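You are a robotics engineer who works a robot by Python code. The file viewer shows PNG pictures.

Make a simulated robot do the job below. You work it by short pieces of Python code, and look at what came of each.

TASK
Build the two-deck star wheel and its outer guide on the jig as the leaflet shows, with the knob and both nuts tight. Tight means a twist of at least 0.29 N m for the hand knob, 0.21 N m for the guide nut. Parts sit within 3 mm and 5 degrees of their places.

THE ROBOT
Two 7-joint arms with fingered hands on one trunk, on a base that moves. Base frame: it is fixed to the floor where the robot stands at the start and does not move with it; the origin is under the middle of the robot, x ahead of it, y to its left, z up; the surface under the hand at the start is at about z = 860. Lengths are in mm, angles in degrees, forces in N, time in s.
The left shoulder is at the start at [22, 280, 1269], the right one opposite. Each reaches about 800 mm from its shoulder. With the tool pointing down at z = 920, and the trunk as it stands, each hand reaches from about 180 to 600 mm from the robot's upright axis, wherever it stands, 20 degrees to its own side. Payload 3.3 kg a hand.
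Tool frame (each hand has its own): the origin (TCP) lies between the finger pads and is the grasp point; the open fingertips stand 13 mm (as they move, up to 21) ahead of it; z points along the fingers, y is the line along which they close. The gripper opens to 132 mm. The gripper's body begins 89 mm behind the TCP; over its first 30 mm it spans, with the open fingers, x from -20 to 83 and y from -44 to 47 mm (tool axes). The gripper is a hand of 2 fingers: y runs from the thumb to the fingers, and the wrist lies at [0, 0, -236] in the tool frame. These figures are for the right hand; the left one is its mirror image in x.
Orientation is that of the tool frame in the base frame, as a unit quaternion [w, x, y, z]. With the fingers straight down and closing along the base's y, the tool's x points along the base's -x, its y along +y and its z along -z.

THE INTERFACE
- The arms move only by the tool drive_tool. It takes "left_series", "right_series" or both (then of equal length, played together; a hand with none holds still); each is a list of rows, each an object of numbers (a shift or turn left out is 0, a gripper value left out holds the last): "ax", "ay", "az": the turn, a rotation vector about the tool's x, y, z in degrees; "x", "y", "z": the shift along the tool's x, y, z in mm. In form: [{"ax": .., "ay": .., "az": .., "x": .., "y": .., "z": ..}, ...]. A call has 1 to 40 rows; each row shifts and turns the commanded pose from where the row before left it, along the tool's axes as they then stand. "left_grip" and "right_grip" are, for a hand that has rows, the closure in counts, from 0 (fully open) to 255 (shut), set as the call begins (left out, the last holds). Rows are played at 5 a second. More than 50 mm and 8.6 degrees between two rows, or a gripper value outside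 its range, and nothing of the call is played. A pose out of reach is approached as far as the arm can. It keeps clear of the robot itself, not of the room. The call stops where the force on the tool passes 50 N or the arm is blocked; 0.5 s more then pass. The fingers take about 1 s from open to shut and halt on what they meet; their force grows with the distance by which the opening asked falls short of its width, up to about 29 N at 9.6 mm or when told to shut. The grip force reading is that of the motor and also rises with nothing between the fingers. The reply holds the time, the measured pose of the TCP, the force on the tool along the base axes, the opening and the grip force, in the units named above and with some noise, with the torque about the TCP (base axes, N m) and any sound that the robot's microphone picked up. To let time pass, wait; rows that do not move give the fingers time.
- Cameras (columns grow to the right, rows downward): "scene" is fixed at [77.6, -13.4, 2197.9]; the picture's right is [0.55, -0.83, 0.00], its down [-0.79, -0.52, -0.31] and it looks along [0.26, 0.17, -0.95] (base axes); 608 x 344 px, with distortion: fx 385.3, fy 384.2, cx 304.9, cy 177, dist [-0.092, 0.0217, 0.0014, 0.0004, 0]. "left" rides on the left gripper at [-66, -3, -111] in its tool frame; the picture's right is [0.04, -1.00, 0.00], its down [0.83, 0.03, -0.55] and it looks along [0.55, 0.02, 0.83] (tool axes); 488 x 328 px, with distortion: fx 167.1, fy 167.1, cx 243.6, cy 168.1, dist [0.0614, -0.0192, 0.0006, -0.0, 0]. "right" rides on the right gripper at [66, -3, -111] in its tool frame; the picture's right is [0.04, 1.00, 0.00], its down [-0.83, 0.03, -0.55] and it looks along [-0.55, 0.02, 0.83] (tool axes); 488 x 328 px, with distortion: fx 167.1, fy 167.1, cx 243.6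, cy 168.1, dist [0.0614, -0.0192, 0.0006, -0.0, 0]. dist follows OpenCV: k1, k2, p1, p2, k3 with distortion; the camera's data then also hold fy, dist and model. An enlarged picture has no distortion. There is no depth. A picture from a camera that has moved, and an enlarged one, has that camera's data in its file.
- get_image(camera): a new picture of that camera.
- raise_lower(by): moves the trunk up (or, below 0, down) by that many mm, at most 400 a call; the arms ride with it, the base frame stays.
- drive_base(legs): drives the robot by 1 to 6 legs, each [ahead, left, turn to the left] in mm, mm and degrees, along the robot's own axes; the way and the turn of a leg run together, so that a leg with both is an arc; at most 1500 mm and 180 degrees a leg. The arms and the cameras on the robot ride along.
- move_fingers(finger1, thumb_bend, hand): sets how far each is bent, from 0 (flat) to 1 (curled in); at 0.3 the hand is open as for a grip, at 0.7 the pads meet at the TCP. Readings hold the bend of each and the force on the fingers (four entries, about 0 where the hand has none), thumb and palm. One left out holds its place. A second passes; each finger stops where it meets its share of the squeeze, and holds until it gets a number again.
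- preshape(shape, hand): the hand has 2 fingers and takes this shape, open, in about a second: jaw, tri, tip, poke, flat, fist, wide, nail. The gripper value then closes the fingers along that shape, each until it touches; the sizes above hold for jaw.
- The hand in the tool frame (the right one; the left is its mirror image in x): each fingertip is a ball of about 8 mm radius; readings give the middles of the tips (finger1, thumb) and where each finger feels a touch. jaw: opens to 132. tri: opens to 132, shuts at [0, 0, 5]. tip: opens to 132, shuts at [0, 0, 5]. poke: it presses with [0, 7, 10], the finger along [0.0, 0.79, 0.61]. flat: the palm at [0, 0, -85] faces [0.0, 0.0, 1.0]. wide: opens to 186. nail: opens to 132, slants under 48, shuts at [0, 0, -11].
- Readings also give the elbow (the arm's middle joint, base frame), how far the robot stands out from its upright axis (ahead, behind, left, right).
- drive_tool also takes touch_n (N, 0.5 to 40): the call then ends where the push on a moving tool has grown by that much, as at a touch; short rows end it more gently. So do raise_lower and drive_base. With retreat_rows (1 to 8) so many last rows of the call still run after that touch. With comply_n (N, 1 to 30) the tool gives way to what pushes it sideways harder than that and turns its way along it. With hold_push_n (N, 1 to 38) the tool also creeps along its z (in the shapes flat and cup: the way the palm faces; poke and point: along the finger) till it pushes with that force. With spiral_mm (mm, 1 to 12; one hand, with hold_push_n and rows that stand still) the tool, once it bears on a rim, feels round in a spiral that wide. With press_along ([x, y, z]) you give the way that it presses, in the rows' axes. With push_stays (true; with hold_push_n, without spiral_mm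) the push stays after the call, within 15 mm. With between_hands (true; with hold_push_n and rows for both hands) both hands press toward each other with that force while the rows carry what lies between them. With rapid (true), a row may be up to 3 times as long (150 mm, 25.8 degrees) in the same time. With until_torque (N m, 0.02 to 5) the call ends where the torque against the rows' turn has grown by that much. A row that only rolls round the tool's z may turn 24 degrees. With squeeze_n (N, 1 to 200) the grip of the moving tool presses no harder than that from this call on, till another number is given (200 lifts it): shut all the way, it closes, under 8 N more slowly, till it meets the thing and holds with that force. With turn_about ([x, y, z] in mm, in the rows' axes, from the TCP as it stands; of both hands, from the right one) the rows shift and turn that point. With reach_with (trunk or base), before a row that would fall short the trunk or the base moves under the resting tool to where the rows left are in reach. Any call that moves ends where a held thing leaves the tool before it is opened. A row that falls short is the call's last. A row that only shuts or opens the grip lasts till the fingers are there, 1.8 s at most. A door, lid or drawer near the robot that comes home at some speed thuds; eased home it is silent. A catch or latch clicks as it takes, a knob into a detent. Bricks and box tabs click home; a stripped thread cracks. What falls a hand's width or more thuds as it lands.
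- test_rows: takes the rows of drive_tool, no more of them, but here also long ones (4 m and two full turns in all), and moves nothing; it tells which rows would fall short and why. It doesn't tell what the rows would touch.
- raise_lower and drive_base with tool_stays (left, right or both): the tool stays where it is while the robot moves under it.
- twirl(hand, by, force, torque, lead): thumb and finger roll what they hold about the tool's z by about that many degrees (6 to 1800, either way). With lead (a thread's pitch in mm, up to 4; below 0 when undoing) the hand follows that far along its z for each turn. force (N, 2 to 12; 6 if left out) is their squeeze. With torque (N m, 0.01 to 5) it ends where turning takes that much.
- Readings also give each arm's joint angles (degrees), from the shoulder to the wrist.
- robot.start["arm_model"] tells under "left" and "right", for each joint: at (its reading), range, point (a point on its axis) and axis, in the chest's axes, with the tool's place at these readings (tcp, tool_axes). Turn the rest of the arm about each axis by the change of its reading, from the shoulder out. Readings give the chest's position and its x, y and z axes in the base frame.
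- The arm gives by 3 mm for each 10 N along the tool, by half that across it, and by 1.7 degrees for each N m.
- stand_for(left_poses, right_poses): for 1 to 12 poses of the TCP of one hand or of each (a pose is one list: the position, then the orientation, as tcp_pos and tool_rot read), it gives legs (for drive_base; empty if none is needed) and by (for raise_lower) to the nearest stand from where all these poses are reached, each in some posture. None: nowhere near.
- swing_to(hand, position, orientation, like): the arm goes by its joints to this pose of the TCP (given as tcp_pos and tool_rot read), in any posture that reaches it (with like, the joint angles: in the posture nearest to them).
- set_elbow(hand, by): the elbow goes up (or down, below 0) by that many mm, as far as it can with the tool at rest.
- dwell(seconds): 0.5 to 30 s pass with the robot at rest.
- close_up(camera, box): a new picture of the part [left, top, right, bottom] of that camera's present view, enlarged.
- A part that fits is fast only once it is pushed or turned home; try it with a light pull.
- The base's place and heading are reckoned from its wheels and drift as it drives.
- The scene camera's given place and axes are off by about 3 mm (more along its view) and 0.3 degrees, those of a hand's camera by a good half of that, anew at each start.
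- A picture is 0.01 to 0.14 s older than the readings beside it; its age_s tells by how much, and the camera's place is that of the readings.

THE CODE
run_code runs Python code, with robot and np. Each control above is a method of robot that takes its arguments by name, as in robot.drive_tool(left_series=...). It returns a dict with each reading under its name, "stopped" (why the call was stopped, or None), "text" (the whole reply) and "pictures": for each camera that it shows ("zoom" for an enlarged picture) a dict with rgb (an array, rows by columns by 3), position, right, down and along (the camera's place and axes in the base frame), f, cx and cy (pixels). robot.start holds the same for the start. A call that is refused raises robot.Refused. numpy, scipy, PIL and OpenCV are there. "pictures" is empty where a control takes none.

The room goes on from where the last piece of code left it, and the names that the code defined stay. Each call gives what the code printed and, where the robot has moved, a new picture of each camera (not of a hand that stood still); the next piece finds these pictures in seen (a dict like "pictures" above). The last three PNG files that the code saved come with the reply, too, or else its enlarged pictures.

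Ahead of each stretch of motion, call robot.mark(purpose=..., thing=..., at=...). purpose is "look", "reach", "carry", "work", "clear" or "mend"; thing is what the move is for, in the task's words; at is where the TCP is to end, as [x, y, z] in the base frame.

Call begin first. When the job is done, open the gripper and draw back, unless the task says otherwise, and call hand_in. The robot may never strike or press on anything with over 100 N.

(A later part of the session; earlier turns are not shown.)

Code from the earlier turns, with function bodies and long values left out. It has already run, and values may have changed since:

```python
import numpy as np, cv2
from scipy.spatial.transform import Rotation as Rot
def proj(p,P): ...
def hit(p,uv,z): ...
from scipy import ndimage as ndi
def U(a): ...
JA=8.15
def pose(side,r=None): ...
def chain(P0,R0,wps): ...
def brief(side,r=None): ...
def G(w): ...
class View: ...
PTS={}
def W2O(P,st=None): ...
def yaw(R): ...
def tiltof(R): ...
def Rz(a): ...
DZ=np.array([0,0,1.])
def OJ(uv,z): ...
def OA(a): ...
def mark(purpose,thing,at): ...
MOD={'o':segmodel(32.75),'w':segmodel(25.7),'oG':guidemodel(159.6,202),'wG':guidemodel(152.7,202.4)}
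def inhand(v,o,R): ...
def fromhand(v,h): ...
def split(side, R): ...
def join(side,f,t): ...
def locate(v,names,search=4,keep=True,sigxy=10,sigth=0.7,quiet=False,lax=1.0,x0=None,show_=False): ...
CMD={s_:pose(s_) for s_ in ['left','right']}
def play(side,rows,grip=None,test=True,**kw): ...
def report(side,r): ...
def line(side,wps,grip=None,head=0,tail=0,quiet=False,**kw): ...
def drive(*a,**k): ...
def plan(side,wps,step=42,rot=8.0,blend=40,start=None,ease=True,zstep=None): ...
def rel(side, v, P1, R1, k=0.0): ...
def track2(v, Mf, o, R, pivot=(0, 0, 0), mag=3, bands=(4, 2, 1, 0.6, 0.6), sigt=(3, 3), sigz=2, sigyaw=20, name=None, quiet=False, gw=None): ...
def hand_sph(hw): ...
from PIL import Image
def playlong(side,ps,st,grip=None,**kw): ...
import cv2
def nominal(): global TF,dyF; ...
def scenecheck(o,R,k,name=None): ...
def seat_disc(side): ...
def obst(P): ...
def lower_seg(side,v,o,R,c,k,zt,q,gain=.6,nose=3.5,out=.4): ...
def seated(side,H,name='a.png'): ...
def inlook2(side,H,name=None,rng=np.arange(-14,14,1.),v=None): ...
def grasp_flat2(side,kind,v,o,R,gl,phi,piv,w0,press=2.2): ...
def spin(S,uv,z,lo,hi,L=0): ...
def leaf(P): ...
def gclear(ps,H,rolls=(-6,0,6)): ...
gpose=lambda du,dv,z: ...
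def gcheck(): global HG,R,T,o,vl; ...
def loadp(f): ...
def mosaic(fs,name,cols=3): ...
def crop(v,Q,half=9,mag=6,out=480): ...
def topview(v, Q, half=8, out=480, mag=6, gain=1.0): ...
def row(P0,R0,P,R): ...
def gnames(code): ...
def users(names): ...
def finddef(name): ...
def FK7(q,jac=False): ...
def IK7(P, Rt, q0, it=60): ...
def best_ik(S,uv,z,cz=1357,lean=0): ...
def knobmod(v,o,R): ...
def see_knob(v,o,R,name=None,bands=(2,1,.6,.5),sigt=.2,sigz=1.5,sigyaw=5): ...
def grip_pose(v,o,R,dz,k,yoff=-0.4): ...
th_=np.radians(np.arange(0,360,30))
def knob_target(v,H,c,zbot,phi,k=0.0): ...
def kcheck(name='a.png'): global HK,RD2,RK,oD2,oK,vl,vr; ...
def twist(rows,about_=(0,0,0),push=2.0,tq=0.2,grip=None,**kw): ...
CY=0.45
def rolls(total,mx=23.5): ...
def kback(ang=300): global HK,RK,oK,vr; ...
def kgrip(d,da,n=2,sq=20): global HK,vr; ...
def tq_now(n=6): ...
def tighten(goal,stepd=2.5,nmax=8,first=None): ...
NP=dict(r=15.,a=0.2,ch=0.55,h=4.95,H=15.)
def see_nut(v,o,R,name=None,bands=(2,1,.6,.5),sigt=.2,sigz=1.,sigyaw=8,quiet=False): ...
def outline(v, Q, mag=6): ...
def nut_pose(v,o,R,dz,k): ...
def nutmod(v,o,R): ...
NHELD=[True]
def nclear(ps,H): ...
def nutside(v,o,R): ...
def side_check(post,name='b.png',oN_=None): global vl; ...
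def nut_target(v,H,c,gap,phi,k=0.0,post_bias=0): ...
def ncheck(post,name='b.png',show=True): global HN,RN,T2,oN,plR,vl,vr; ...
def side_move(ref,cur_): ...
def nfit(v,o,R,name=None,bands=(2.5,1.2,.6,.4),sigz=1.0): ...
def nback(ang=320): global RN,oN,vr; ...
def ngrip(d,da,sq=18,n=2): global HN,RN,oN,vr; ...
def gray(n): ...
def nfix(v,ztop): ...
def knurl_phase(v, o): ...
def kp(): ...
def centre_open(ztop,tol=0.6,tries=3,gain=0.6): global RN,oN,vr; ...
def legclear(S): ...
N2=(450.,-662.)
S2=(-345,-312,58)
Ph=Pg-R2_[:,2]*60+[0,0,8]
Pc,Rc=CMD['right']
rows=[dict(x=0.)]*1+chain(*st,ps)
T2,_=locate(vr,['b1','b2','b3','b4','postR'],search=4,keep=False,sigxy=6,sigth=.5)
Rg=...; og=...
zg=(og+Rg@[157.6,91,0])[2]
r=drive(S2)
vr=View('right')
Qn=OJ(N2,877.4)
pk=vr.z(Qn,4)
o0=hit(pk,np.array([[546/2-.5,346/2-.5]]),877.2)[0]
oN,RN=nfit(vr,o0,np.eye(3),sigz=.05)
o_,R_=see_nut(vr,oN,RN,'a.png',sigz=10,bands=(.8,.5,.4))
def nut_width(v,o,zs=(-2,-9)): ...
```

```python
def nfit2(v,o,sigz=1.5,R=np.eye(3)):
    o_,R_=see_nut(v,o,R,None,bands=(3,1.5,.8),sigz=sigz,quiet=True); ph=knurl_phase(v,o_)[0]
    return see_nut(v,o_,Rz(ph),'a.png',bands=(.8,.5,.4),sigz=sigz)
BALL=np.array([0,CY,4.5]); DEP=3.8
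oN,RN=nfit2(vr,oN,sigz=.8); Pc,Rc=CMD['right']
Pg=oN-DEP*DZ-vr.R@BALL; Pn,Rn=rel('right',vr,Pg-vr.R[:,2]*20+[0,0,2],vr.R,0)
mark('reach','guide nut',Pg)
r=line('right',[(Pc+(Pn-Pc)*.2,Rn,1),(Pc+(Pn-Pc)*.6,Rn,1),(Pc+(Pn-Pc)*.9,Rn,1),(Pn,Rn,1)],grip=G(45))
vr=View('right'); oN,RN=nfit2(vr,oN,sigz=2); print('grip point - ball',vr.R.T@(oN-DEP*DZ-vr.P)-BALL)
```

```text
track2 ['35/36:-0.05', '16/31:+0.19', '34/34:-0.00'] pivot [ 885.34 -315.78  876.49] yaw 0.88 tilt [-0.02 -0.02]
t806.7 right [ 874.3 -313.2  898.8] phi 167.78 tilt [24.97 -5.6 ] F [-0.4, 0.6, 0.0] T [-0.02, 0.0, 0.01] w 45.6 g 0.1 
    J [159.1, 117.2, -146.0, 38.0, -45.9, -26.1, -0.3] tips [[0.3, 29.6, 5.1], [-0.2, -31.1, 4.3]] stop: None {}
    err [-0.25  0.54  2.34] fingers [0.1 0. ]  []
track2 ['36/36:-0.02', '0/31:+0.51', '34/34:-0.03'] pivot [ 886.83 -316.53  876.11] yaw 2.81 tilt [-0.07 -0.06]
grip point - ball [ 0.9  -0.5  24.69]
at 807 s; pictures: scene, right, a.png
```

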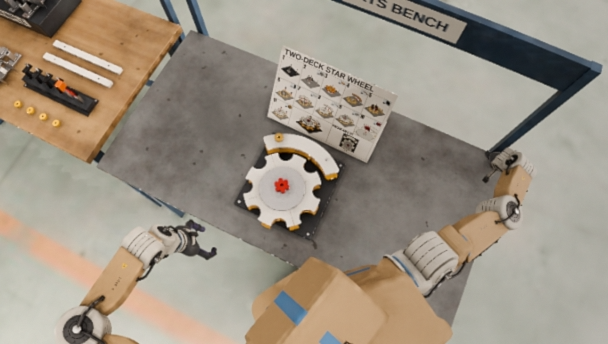

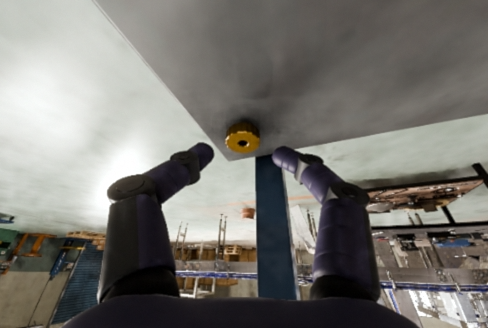

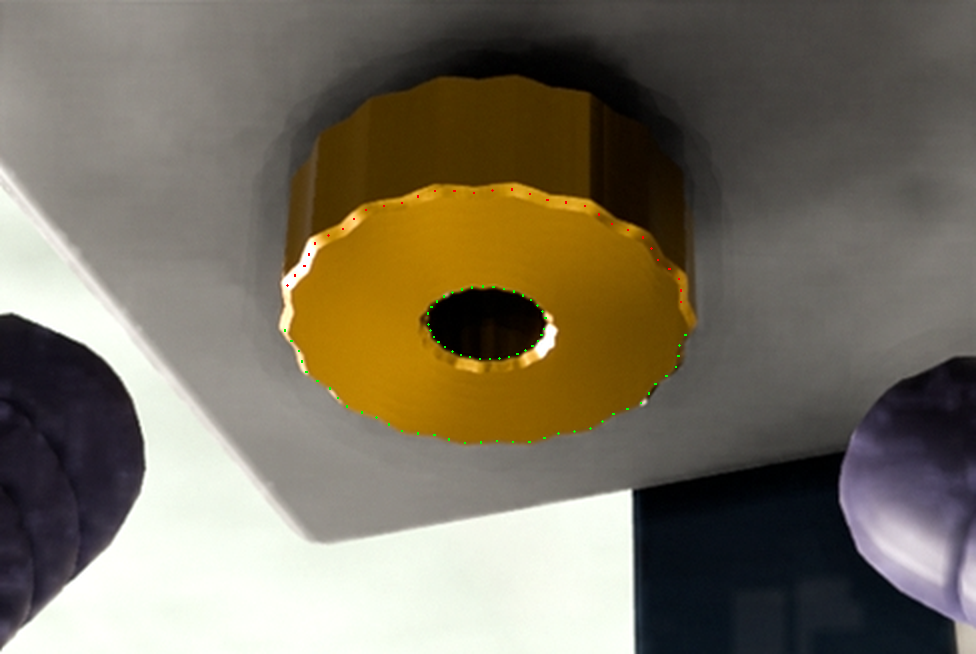

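```python
_nutmod=nutmod
def nutmod(v,o,R):
    X,N,Gp=_nutmod(v,o,R); C=R.T@(v.p['position']-o)
    if C[2]<np.hypot(*C[:2])*1.1: X=X.copy(); k=Gp==1; X[k]+=N[k]*.12-[0,0,.33]
    return X,N,Gp
oN,RN=nfit2(vr,oN,sigz=3); d_=vr.R.T@(oN-DEP*DZ-vr.P)-BALL; print(d_)
Pc,Rc=CMD['right']; Pn=Pc+vr.R@d_+[0,0,.3]
r=line('right',[(Pc+(Pn-Pc)*.3,Rc,1),(Pc+(Pn-Pc)*.75,Rc,2),(Pn,Rc,2)],touch_n=4)
NHELD[0]=True; vr=View('right'); oN,RN=nfit2(vr,oN,sigz=3); d_=vr.R.T@(oN-DEP*DZ-vr.P)-BALL; print('grip point - ball',d_,vr.R@d_)
```

```text
track2 ['35/36:-0.03', '30/30:+0.06', '34/34:-0.02'] pivot [ 885.63 -316.26  877.03] yaw 2.66 tilt [ 0.07 -0.11]
[ 1.59 -0.5  23.32]
Traceback (most recent call last):
  File "code360", line 8, in <module>
    r=line('right',[(Pc+(Pn-Pc)*.3,Rc,1),(Pc+(Pn-Pc)*.75,Rc,2),(Pn,Rc,2)],touch_n=4)
  File "code71", line 35, in line
    r=play(side,[dict(x=0.)]*head+chain(P0,R0,ps)+[dict(x=0.)]*tail,grip,**kw)
  File "code71", line 9, in play
    t=robot.test_rows(**{side+'_series':rows})['text']; assert 'every row is in reach' in t,t
                                                               ^^^^^^^^^^^^^^^^^^^^^^^^^^^^
AssertionError: right hand would fall short: row 4 (row 4: joint 1, 3 at its end (1 is at the shoulder); short by 4.0 mm and 0.0 degrees; another posture of the arm reaches the last pose; with reach_with the robot looks for a place from which the rows are in reach)
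right fingertips at the last pose, as now bent (base frame): [[892.0, -287.0, 872.0], [879.0, -347.0, 872.0]]
at 807 s; pictures: scene, a.png
```

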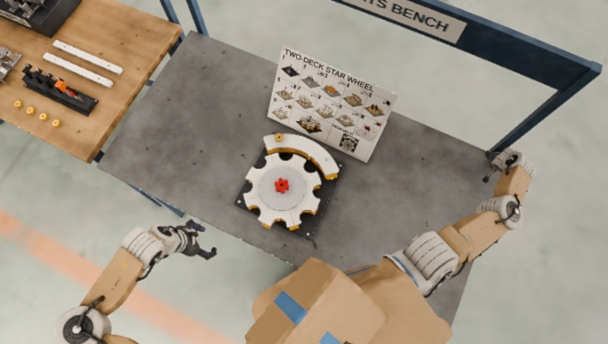

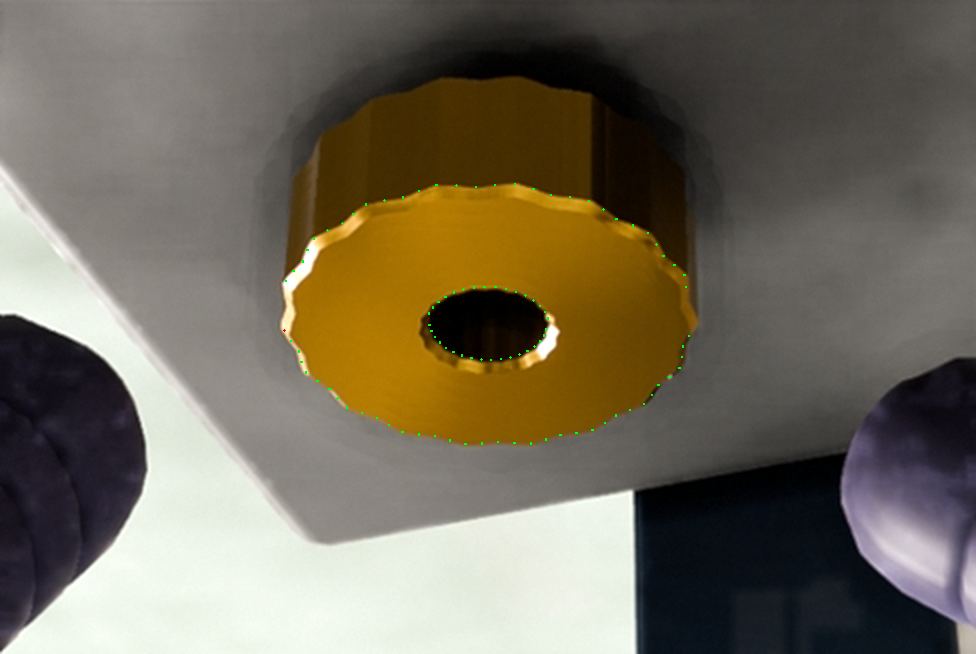

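```python
gp_=oN-DEP*DZ; Pc,Rc=CMD['right']
for dl in(3,5,7):
    Rn=Rc@Rot.from_rotvec(np.radians([0,-dl,0])).as_matrix(); Rm_=vr.R@Rc.T@Rn; Pn=Pc+(gp_-Rm_@BALL-vr.P)+[0,0,.3]
    for ex in(0,6):
        print(dl,ex,np.degrees(np.arccos(-Rn[2,2])).round(1),robot.test_rows(right_series=chain(Pc,Rc,[(Pc+(Pn-Pc)*.4,Rn),(Pn+ex*Rn[:,2],Rn)]))['text'][:130].split('\n')[0])
```

```text
3 0 29.6 every row is in reach
3 6 29.6 every row is in reach
5 0 31.6 every row is in reach
5 6 31.6 every row is in reach
7 0 33.6 every row is in reach
7 6 33.6 every row is in reach
at 807 s; pictures: scene
```

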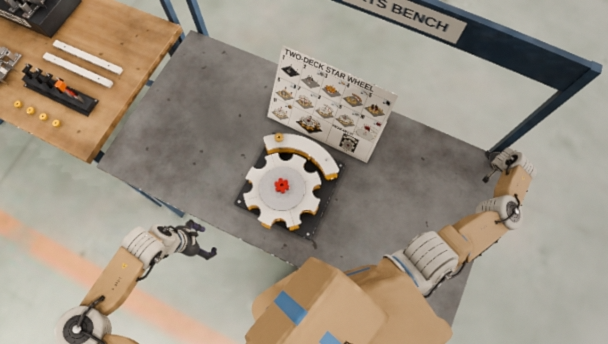

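```python
dl=4; Rn=Rc@Rot.from_rotvec(np.radians([0,-dl,0])).as_matrix(); Rm_=vr.R@Rc.T@Rn; Pn=Pc+(gp_-Rm_@BALL-vr.P)+[0,0,.6]
r=line('right',[(Pc+(Pn-Pc)*.4,Rn,2),(Pc+(Pn-Pc)*.8,Rn,2),(Pn,Rn,2)],touch_n=4)
NHELD[0]=True; vr=View('right'); oN,RN=nfit2(vr,oN,sigz=3); d_=vr.R.T@(oN-DEP*DZ-vr.P)-BALL; print('grip point - ball',d_,vr.R@d_)
```

```text
t808.4 right [ 882.9 -316.1  876. ] phi 167.82 tilt [28.74 -6.53] F [-0.4, -0.2, -0.8] T [0.02, -0.01, -0.02] w 45.6 g 0.1 
    J [164.2, 123.9, -141.8, 36.6, -35.2, -30.3, -14.4] tips [[0.3, 29.6, 5.1], [-0.2, -31.1, 4.3]] stop: None {}
    err [-0.31  0.09 -1.11] fingers [0.1 0.1]  []
track2 ['20/25:-0.02', '25/25:+0.07', '33/34:+0.06'] pivot [ 884.8  -316.57  876.46] yaw 2.71 tilt [-0.07 -0.07]
grip point - ball [ 0.67  0.13 -0.96] [-1.02  0.36  0.48]
at 808 s; pictures: scene, right, a.png
```

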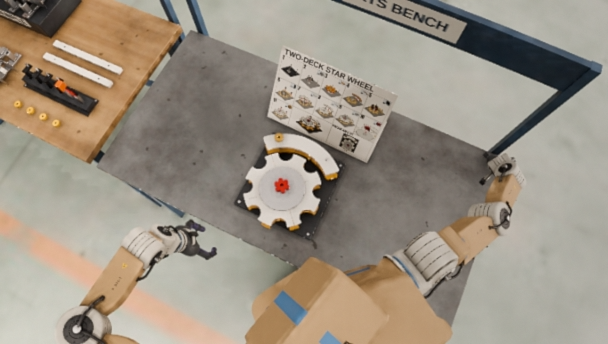

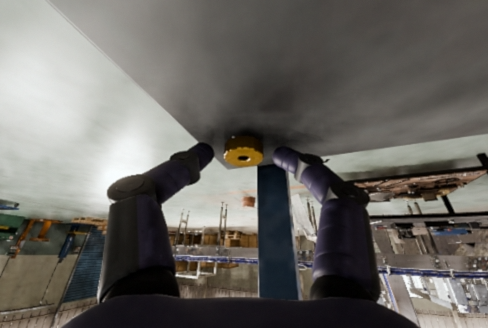

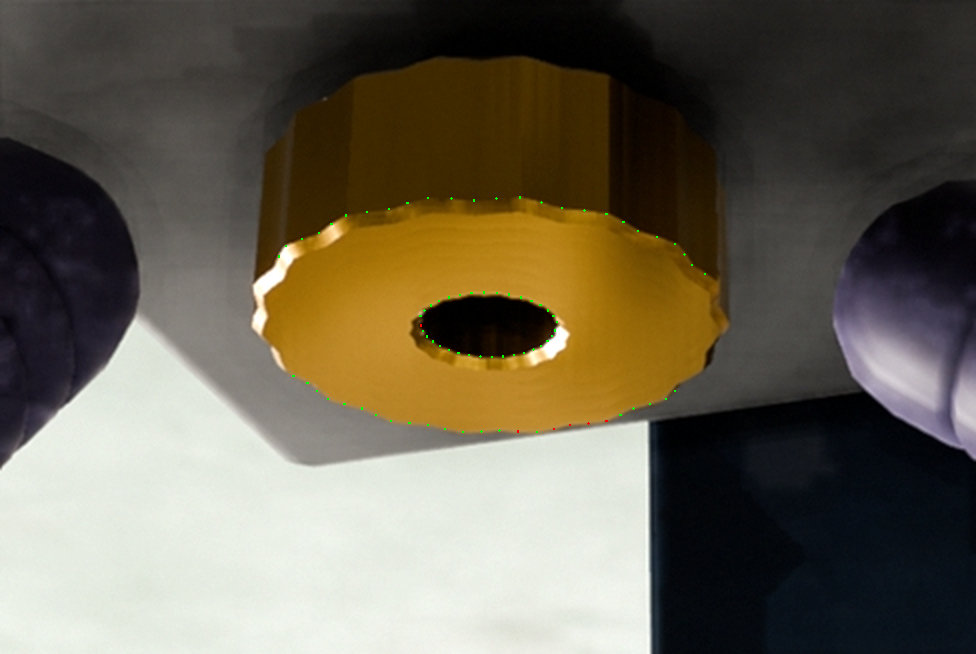

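```python
r=play('right',[dict(x=float(d_[0]*.6),y=0.,z=float(d_[2]*.5))]+[dict(x=0.)]*4,grip=255,squeeze_n=14); report('right',r); print(r.get('right_touch'))
vr=View('right'); oN,RN=see_nut(vr,oN,RN,None,bands=(3,1.5,.8),sigt=3,sigz=2,quiet=True); oN,RN=see_nut(vr,oN,Rz(knurl_phase(vr,oN)[0]),'a.png',bands=(1,.6,.4),sigt=3,sigz=2); HN=inhand(vr,oN,RN); print('in hand',HN[0],'grip point - ball',vr.R.T@(oN-DEP*DZ-vr.P)-BALL)
```

```text
t810.2 right [ 882.7 -315.   877. ] phi 167.83 tilt [28.62 -6.52] F [-0.6, 0.5, 0.6] T [0.01, 0.01, -0.05] w 27.0 g 14.6 
    J [163.6, 124.1, -141.5, 37.4, -35.3, -30.6, -13.9] tips [[-0.3, 21.2, 4.3], [-0.2, -18.8, 3.7]] stop: None {}
    err [-0.12  1.56  0.48] fingers [12. 12.] [0.08, -0.09, 0.0] []
[[0.8, 15.7, 3.1], [-0.3, -13.8, 4.0]]
track2 ['23/24:-0.02', '24/24:+0.05', '33/34:+0.06'] pivot [ 884.49 -315.14  878.26] yaw 5.49 tilt [-0.32 -0.24]
in hand [-2.26  1.49  0.27] grip point - ball [-0.31  1.06 -0.97]
at 810 s; pictures: scene, right, a.png
```

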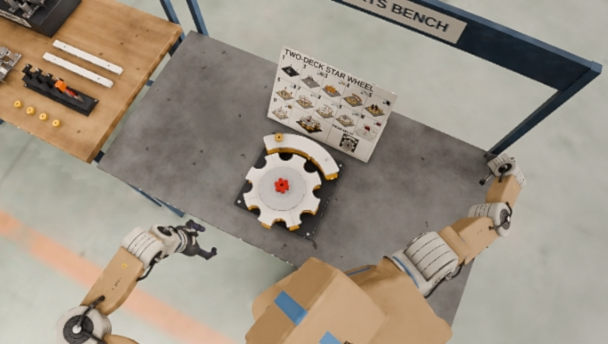

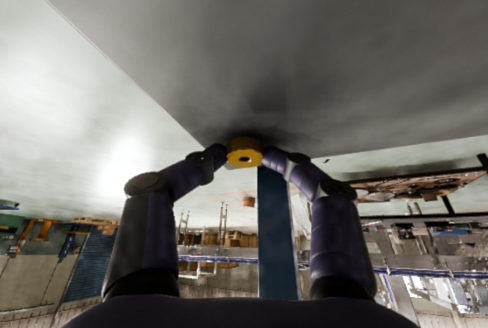

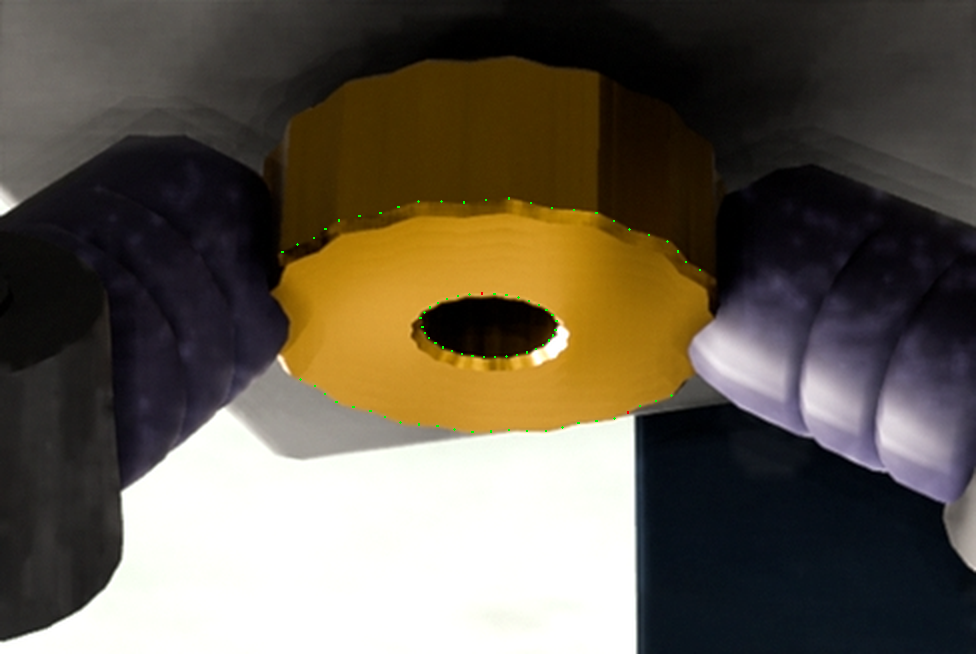

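```python
vl=View('left'); T,dy=locate(vl,['b1','b2','b3','b4','postR'],search=9,keep=False,sigxy=20,sigth=2); prO=T(PTS['postR']); print(prO,W2O(PTS['postR']))
Pc,Rc=CMD['right']; f0_,t0_=split('right',Rc); print(f0_,t0_); TL=tuple(t0_)
fP=OA(JA+255); NH2=(HN[0],HN[1])
Rend=join('right',fP,TL); Pend=np.r_[prO[:2],978.8+16+17]-Rend@HN[0]
wps=[(Pc+[-6,2,22],f0_,TL),(OJ((375,-610),925),f0_+8,TL),(OJ((235,-420),990),f0_+40,TL),(OJ((178,-240),1018),f0_+68,TL),(Pend,fP,TL)]
ps,st=plan('right',wps,step=22,rot=3.5,blend=50,start=CMD['right'],zstep=10)
NPTS=np.array([[r_*np.cos(t),r_*np.sin(t),z_] for t in th_ for r_,z_ in((15,0),(15,-11),(9,-16),(30,-14))])
print(len(ps),nclear(ps[3:],HN),nclear(ps[3:-4],HN)); hs=hand_sph(22); print('hand-leaflet',min((leaf(P_+hs[:,:3]@R_.T)-hs[:,3]).min() for P_,R_ in ps))
print(robot.test_rows(right_series=chain(*st,ps)[:40])['text'][:300])
```

```text
located b1:0.00 shift [-3.6  -4.86 -0.01 -0.    0.   -0.11]
[494.82 188.58 978.82] [498.68 194.33 978.83]
167.71120088729404 [  0.3  -30.85]
39 {'guide': 84.5, 'deck': 89.2, 'block': 86.7, 'hub': 131.2, 'post': 16.8, 'white': 33.7, 'wguide': 24.7, 'knob': 124.5, 'leaflet': 112.1} {'guide': 87.6, 'deck': 107.0, 'block': 127.4, 'hub': 169.5, 'post': 33.2, 'white': 65.8, 'wguide': 28.0, 'knob': 162.9, 'leaflet': 112.1}
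hand-leaflet 125.75279317907507
every row is in reach
right fingertips at the last pose, as now bent (base frame): [[476.0, 190.0, 1008.0], [517.0, 186.0, 1009.0]]
at 810 s; pictures: scene, 6557_zoom.png, 6558_zoom.png, 6559_zoom.png
```

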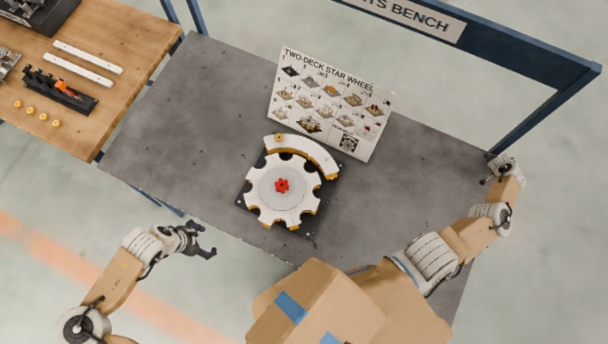

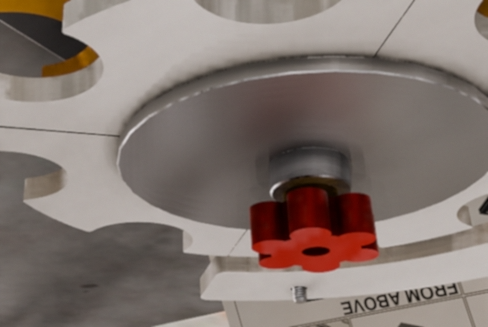

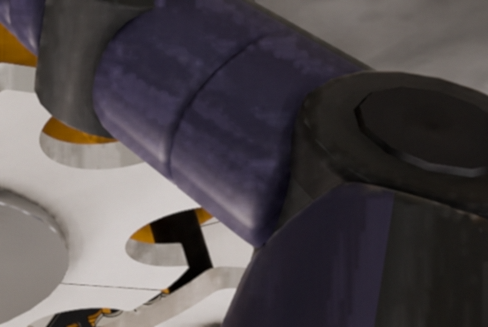

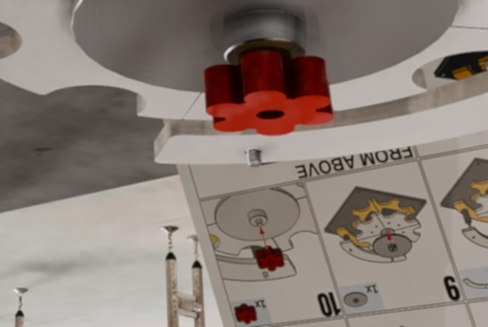

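```python
mark('carry','guide nut',Pend)
ps1,st1=plan('right',[(Pc+[-6,2,20],f0_,TL),(OJ((375,-610),920),f0_+8,TL)],step=11,rot=2.5,blend=20,start=CMD['right'],zstep=7); print(len(ps1))
r=playlong('right',ps1,st1)
vr=View('right'); oN,RN=see_nut(vr,*fromhand(vr,HN),'a.png',bands=(2,1,.6,.4),sigt=3,sigz=2); HN=inhand(vr,oN,RN); print('in hand',HN[0])
```

```text
14
t814.1 right [ 796.9 -283.2  920.3] phi 175.54 tilt [29.21 -2.48] F [1.2, 0.0, -0.3] T [-0.02, -0.01, 0.0] w 26.8 g 14.0 
    J [140.7, 138.7, -122.1, 83.5, -52.7, -44.7, 2.4] tips [[0.0, 20.4, 3.5], [-0.2, -18.8, 3.7]] stop: None {}
    err [ 0.34 -0.19  0.3 ] fingers [12. 12.]  []
track2 ['23/24:-0.02', '21/24:+0.08', '34/34:+0.02'] pivot [ 799.93 -282.19  920.42] yaw 13.33 tilt [-0.56 -0.14]
in hand [-2.72  1.48  1.15]
at 814 s; pictures: scene, right, a.png
```

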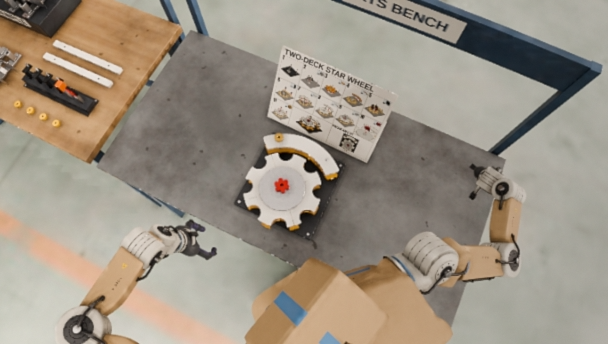

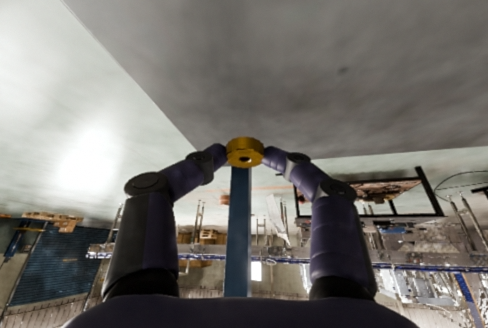

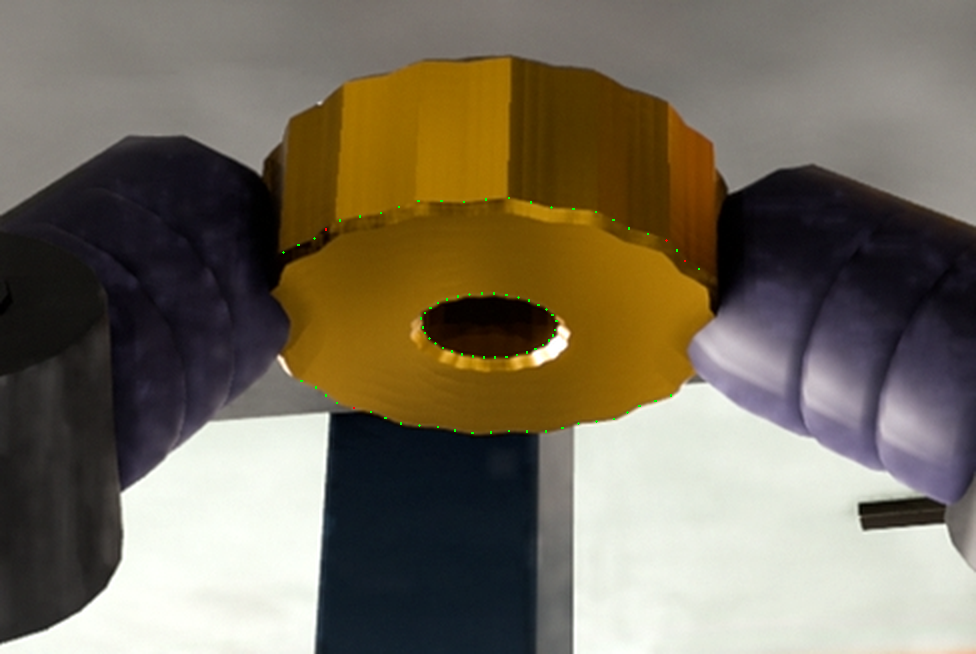

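```python
HN=(np.array([-2.3,1.49,.5]),HN[1])
ps,st=plan('right',wps[2:],step=24,rot=3.6,blend=50,start=CMD['right'],zstep=11); print(len(ps),nclear(ps[:-4],HN))
r=playlong('right',ps,st)
vr=View('right'); oN,RN=see_nut(vr,*fromhand(vr,HN),None,bands=(2,1,.6,.4),sigt=2,sigz=.4); print('in hand',inhand(vr,oN,RN)[0])
T2,dy2=locate(vr,['b1','b2','b3','b4','postR'],search=8,keep=False,sigxy=20,sigth=2)
pk=vr.z(prO+[0,0,10],3.5); Image.fromarray(pk['rgb']).resize((976,656),Image.LANCZOS).rotate(180).save('a.png')
vl=View('left'); pk=vl.z(prO+[0,0,12],6); Image.fromarray(pk['rgb'][89:239,134:354]).resize((880,600),Image.LANCZOS).rotate(180).save('b.png')
```

```text
30 {'guide': 87.6, 'deck': 107.9, 'block': 129.2, 'hub': 171.2, 'post': 35.0, 'white': 67.4, 'wguide': 28.4, 'knob': 164.7, 'leaflet': 113.3}
t820.6 right [ 495.4  185.9 1012.8] phi -95.37 tilt [ 3.12 29.26] F [-0.2, -0.7, -1.2] T [0.03, -0.01, 0.02] w 26.8 g 14.1 
    J [96.4, 60.3, -115.8, 118.1, -44.5, -25.4, 32.0] tips [[0.6, 21.4, 3.8], [0.6, -18.9, 4.2]] stop: None {}
    err [-0.69 -0.45  1.92] fingers [11.6 11.5]  []
track2 ['24/24:-0.06', '21/24:+0.10', '34/34:-0.00'] pivot [ 493.22  189.21 1013.09] yaw 102.23 tilt [-0.95 -0.17]
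in hand [-2.44  1.89  0.47]
located b3:0.00 shift [-1.09 -0.85 -0.   -0.    0.   -0.01]
at 821 s; pictures: scene, right, a.png, b.png
```

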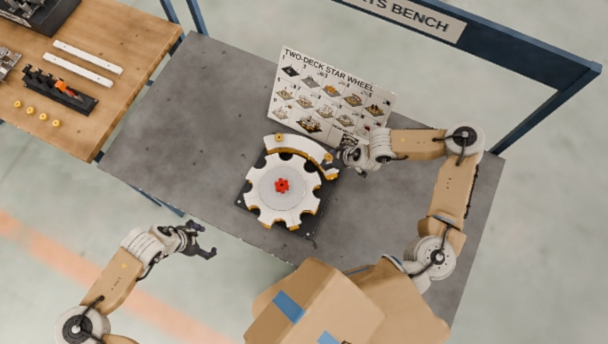

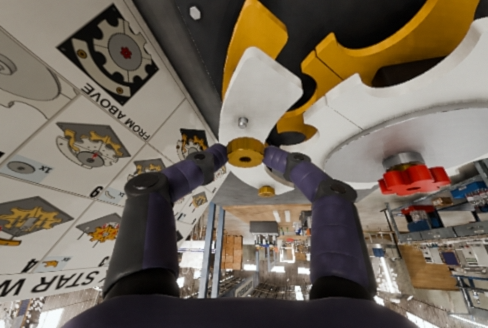

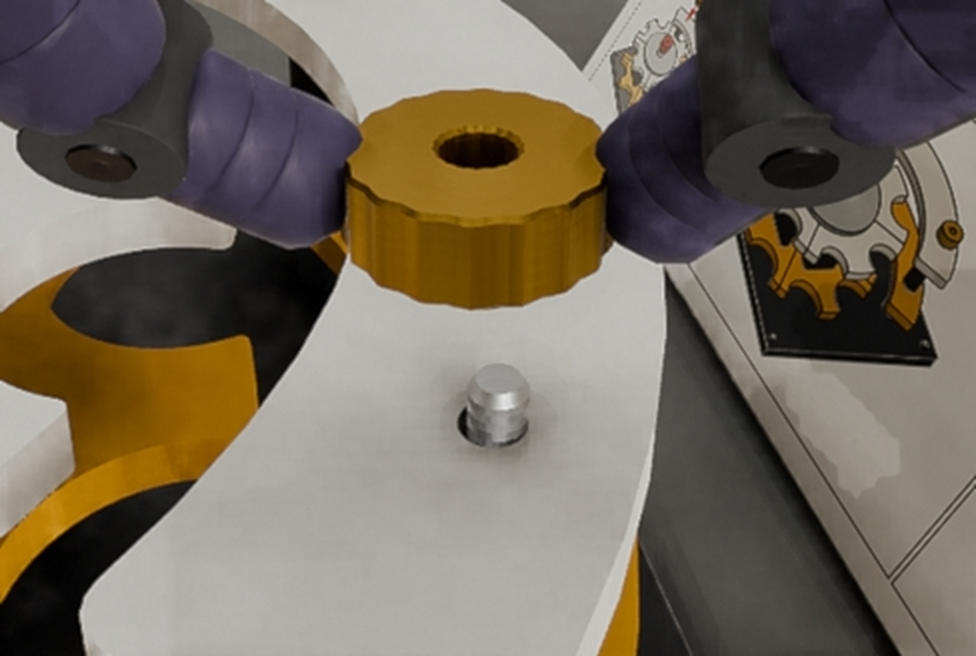

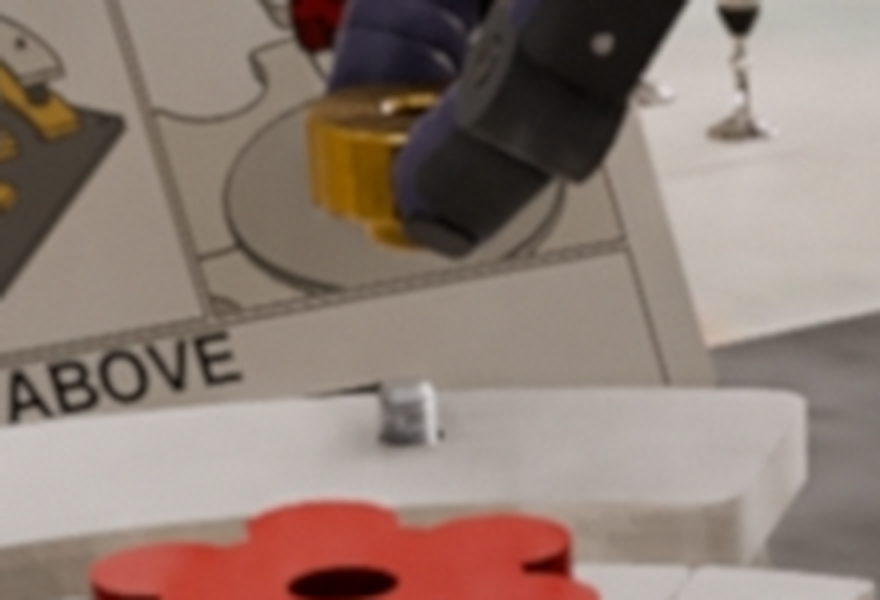

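```python
pk=vr.z(prO+[0,0,10],3.5); p0=hit(pk,np.array([[(976-498)/2-.5,(656-378)/2-.5]]),978.8)[0]
prR,rr,e=vr.circ(p0,3.0,1,search=1.5); print('post (right cam)',p0,prR,rr,e)
og,Rg=track2(vr,lambda *a_:MOD['wG'],prR-Rz(9.2)@[157.6,-91,7.6],Rz(9.2),pivot=(157.6,-91,0),sigt=(.2,.2),sigz=3,sigyaw=2,bands=(3,2,1.2,.8,.6),name='a.png'); print('guide hole',og+Rg@[157.6,-91,0])
def left_off(name='b.png',zn=None):
    global vl
    vl=View('left'); pk=vl.z(prO+[0,0,12],6); acc=np.mean([vl.z(prO+[0,0,12],6)['rgb'].astype(float) for i in range(3)],0); C=pk['position']; a=np.degrees(np.arctan2(*(prO-C)[1::-1])); n=np.r_[U(a-90),0]
    g=(np.arange(800)+.5)/16; X=prO+(g[None,:,None]-25)*n+(40-g[:,None,None])*DZ; q=proj(pk,X.reshape(-1,3)).reshape(800,800,2).astype(np.float32)
    im=cv2.remap(acc.astype(np.uint8),q[...,0],q[...,1],cv2.INTER_CUBIC).copy()
    for x in range(0,800,80): cv2.line(im,(x,0),(x,10),(255,0,0)); cv2.line(im,(0,x),(10,x),(255,0,0))
    Image.fromarray(im).save(name); print('picture right =',n,'16 px/mm, centre x=400, z=978.8 at y=640; depression %.1f'%np.degrees(np.arcsin((C[2]-990)/np.linalg.norm(prO-C)))); return im
im=left_off(); print('nut top - post (right cam)',oN-prR)
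```

```text
post (right cam) [496.64 192.25 978.8 ] [496.75 192.1  978.8 ] 2.9300404667917754 0.05028042311700309
track2 ['33/72:-0.02', '59/70:-0.02', '19/20:+0.01', '50/70:-0.00'] pivot [496.17 194.23 969.99] yaw 10.01 tilt [ 0.03 -0.  ]
guide hole [496.17 194.23 969.99]
picture right = [-0.31 -0.95  0.  ] 16 px/mm, centre x=400, z=978.8 at y=640; depression 14.9
nut top - post (right cam) [-3.53 -2.88 34.29]
at 821 s; pictures: a.png, b.png
```

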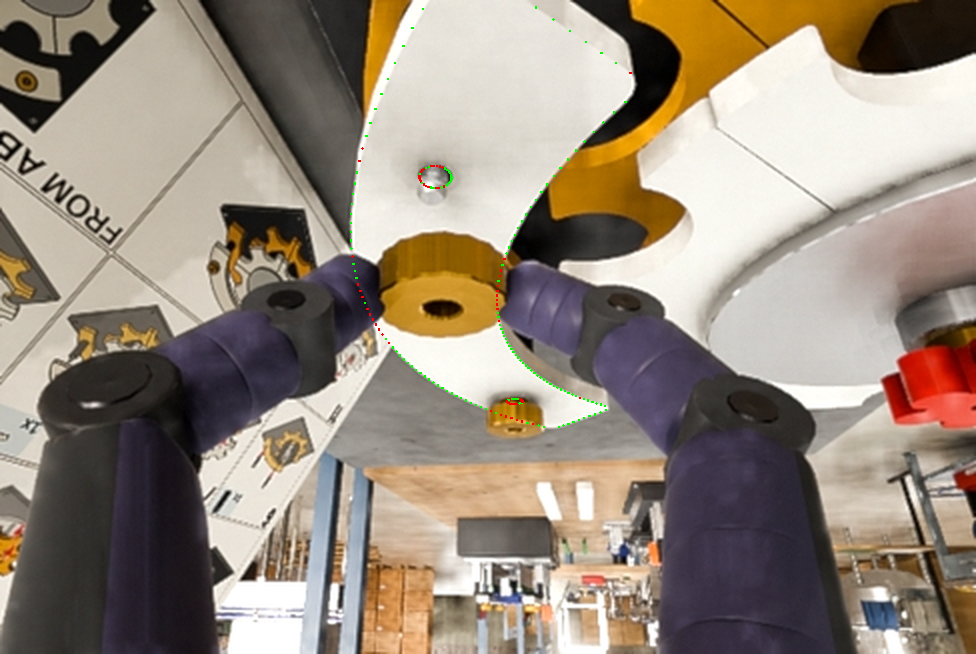

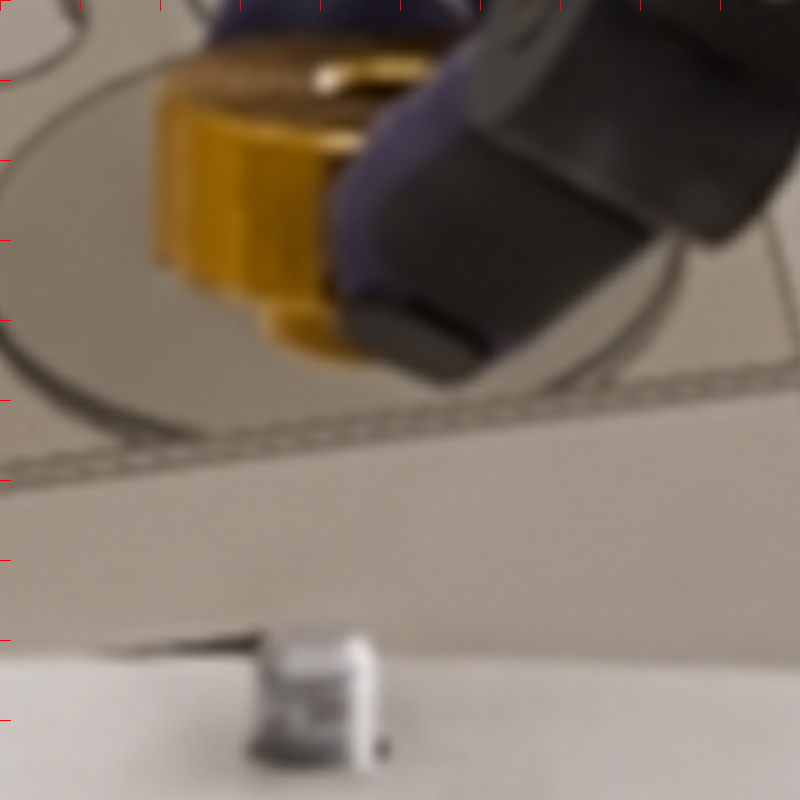

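```python
Pc,Rc=CMD['right']; dd=np.array([3.4,3.85,-14.6]); mark('carry','guide nut',pose('right')[0]+[3.5,4,-21])
r=line('right',[(Pc+dd*[.6,.6,.3],Rc,1),(Pc+dd*[1,1,.75],Rc,1),(Pc+dd,Rc,1)],quiet=True)
def n2check():
    global vr,oN,RN,og,Rg
    vr=View('right'); oN,RN=see_nut(vr,*fromhand(vr,HN),None,bands=(2,1,.6,.4),sigt=1,sigz=.3,quiet=True); print('in hand',inhand(vr,oN,RN)[0],tiltof(RN))
    og,Rg=track2(vr,lambda *a_:MOD['wG'],og,Rg,pivot=(157.6,-91,0),sigt=(.2,.2),sigz=3,sigyaw=2,bands=(3,2,1.2,.8,.6),quiet=True); pt=og+Rg@PG; d=oN-pt; print('nut top - post tip',d)
    pk=vr.z(pt+[0,0,6],5); Image.fromarray(pk['rgb']).resize((976,656),Image.LANCZOS).rotate(180).save('a.png'); left_off(); return d
PG=Rg.T@(np.array([496.8,193.5,977.6])-og); print(PG)
d_=n2check()
```

```text
[158.09 -91.83   7.61]
in hand [-2.48  1.91  0.53] [-0.91 -0.16]
nut top - post tip [ 0.21 -0.84 19.74]
picture right = [-0.31 -0.95  0.  ] 16 px/mm, centre x=400, z=978.8 at y=640; depression 14.9
at 821 s; pictures: scene, right, a.png, b.png
```

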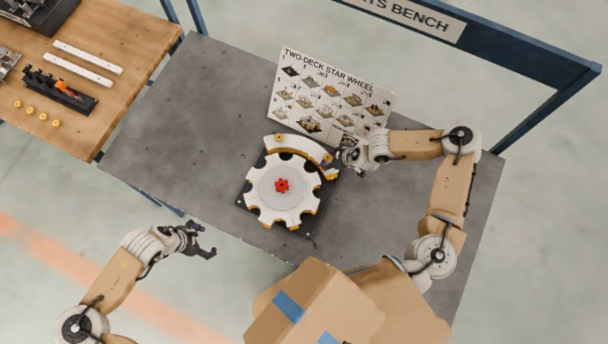

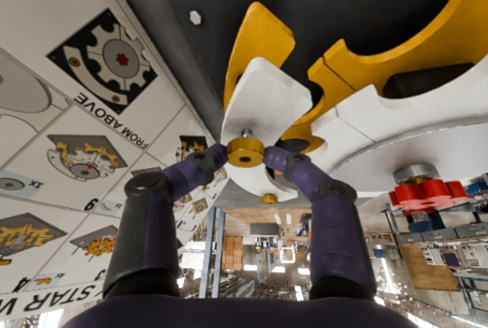

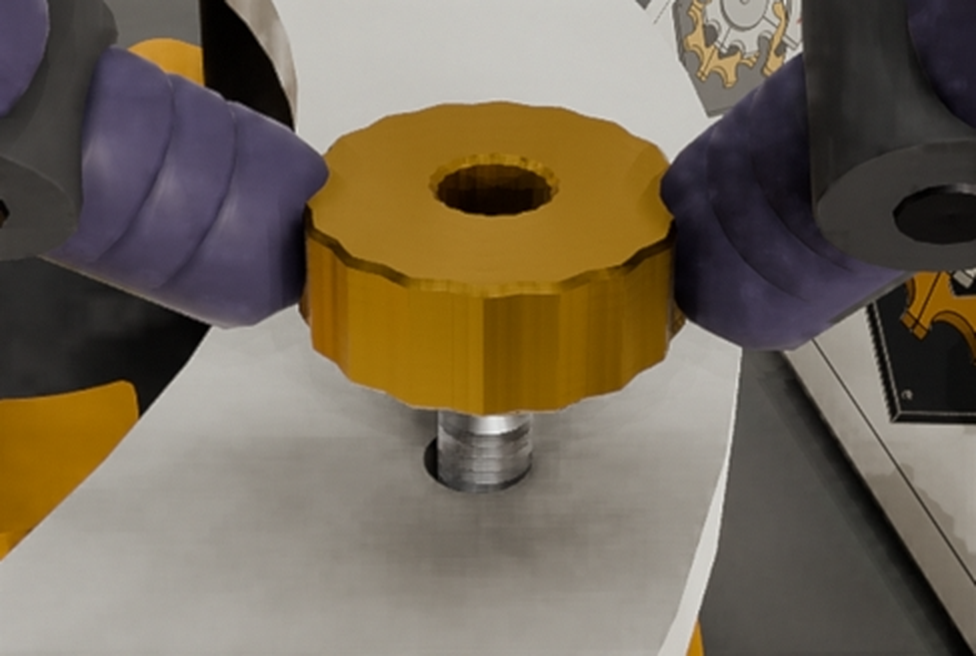

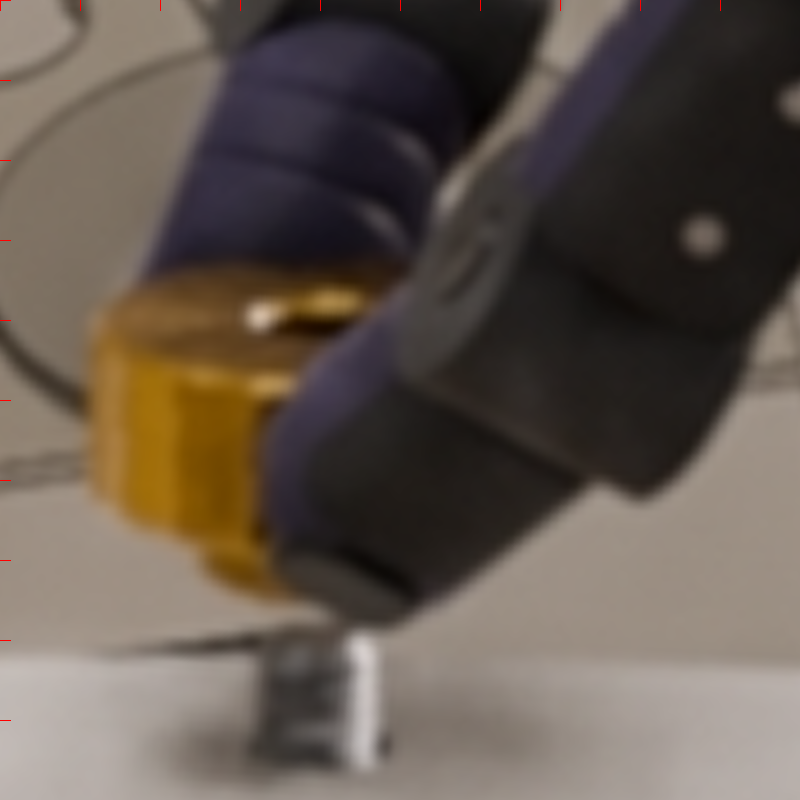

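```python
Pc,Rc=CMD['right']
r=line('right',[(Pc+[-0.35,0.7,-1.8],Rc,1),(Pc+[-0.35,0.7,-9.8],Rc,8)],touch_n=2.5)
d_=n2check()
```

```text
t823.3 right [500.1 191.3 991.3] phi -95.76 tilt [ 3.13 29.32] F [-1.6, -0.6, -1.9] T [-0.02, 0.01, -0.04] w 26.7 g 14.3 
    J [91.8, 59.0, -116.9, 113.9, -38.7, -26.3, 27.6] tips [[0.0, 21.3, 5.0], [0.6, -18.9, 4.2]] stop: stopped in row 7 (right hand): the force on the tool changed by as much as was asked; the commanded pose now lies on the row's line, as far along as the tool got {}
    err [1.78 0.18 0.  ] fingers [12.7 11.4]  []
in hand [-2.14  2.07  0.39] [0.03 0.03]
nut top - post tip [ 0.12 -0.15 14.05]
picture right = [-0.31 -0.95  0.  ] 16 px/mm, centre x=400, z=978.8 at y=640; depression 14.9
at 823 s; pictures: scene, right, a.png, b.png
```

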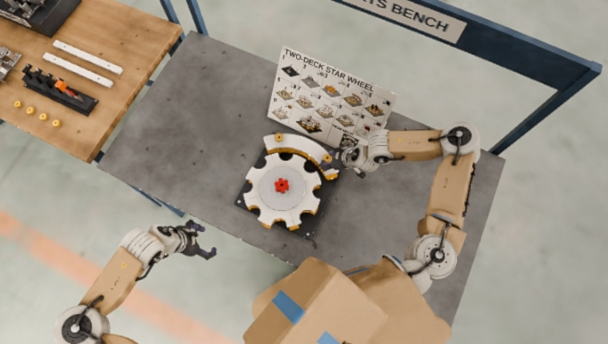

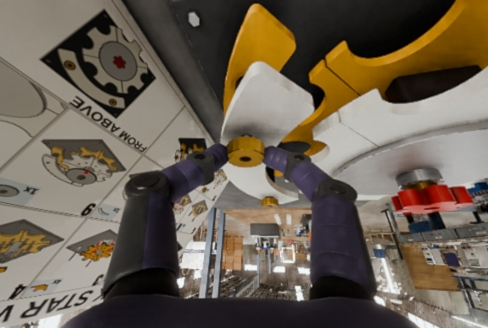

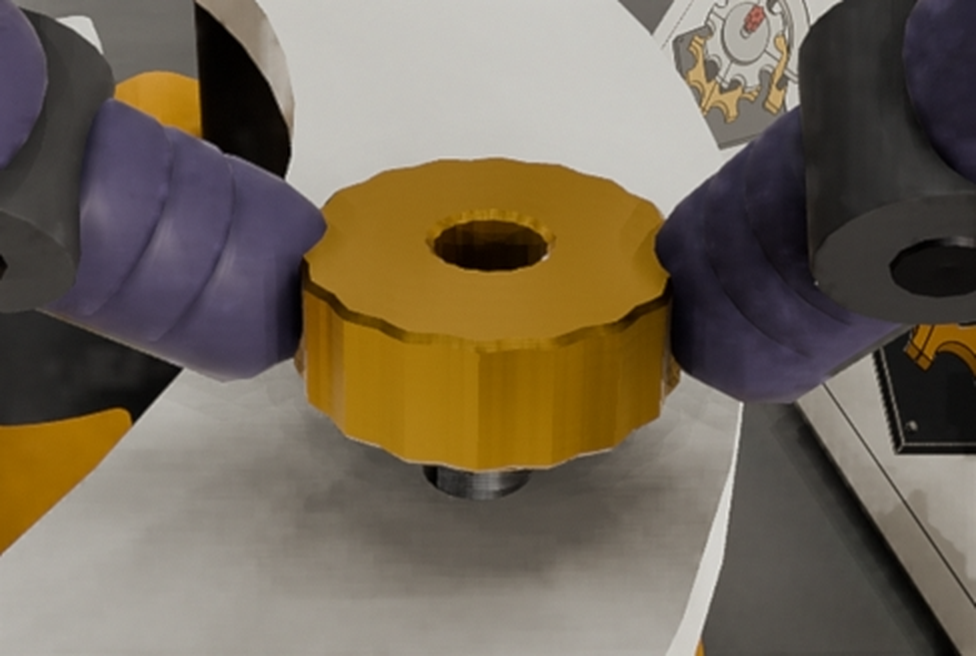

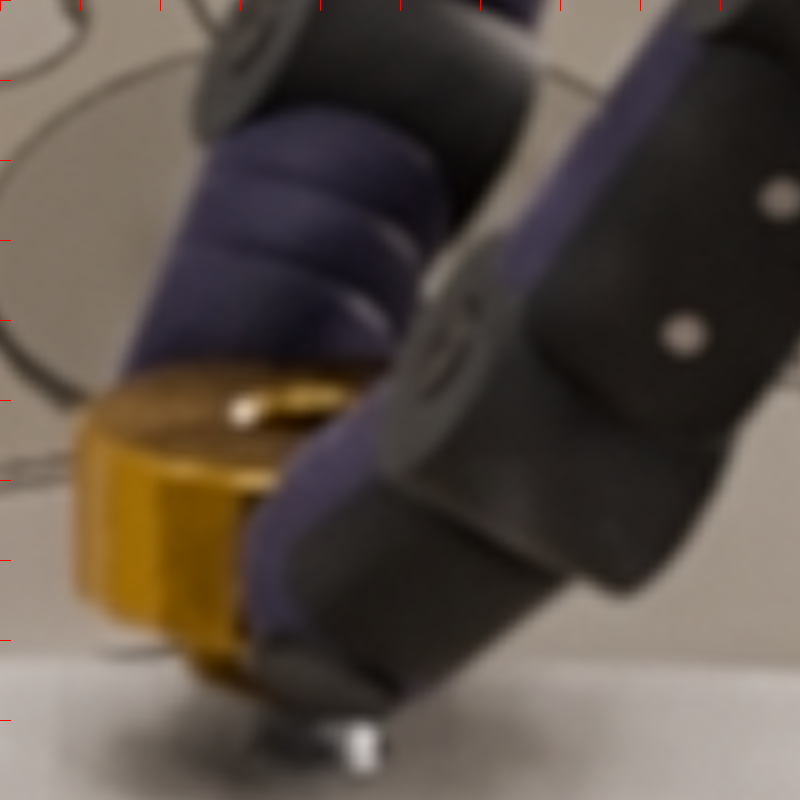

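```python
dn=vr.R.T@-DZ; piv=inhand(vr,oN,RN)[0]-[0,CY,0]; mark('work','guide nut',pose('right')[0])
rows=[dict(ax=float(dn[0]*a),ay=float(dn[1]*a),az=float(dn[2]*a)) for a in(2,4,5,5,5,5,4,2)]
r=twist(rows,about_=piv,push=2.0,tq=0.12,press_along=[float(x) for x in dn]); HN=inhand(vr,oN,RN)
d_=n2check()
```

```text
t825.2 right [497.1 190.9 990.6] phi -127.72 tilt [18.3  23.35] F [-0.1, 1.5, 0.4] T [0.03, 0.0, 0.06] w 26.7 g 13.9 
    J [90.4, 42.3, -113.0, 113.9, -65.9, -40.2, 84.3] tips [[-0.4, 20.8, 4.2], [0.6, -18.9, 4.2]] stop: None {}
    err [0. 0. 0.] fingers [14.  11.9]  []
in hand [-3.64  1.87  1.3 ] [-0.02  0.09]
nut top - post tip [ 0.67  1.28 13.22]
picture right = [-0.31 -0.95  0.  ] 16 px/mm, centre x=400, z=978.8 at y=640; depression 14.9
at 825 s; pictures: scene, right, a.png, b.png
```

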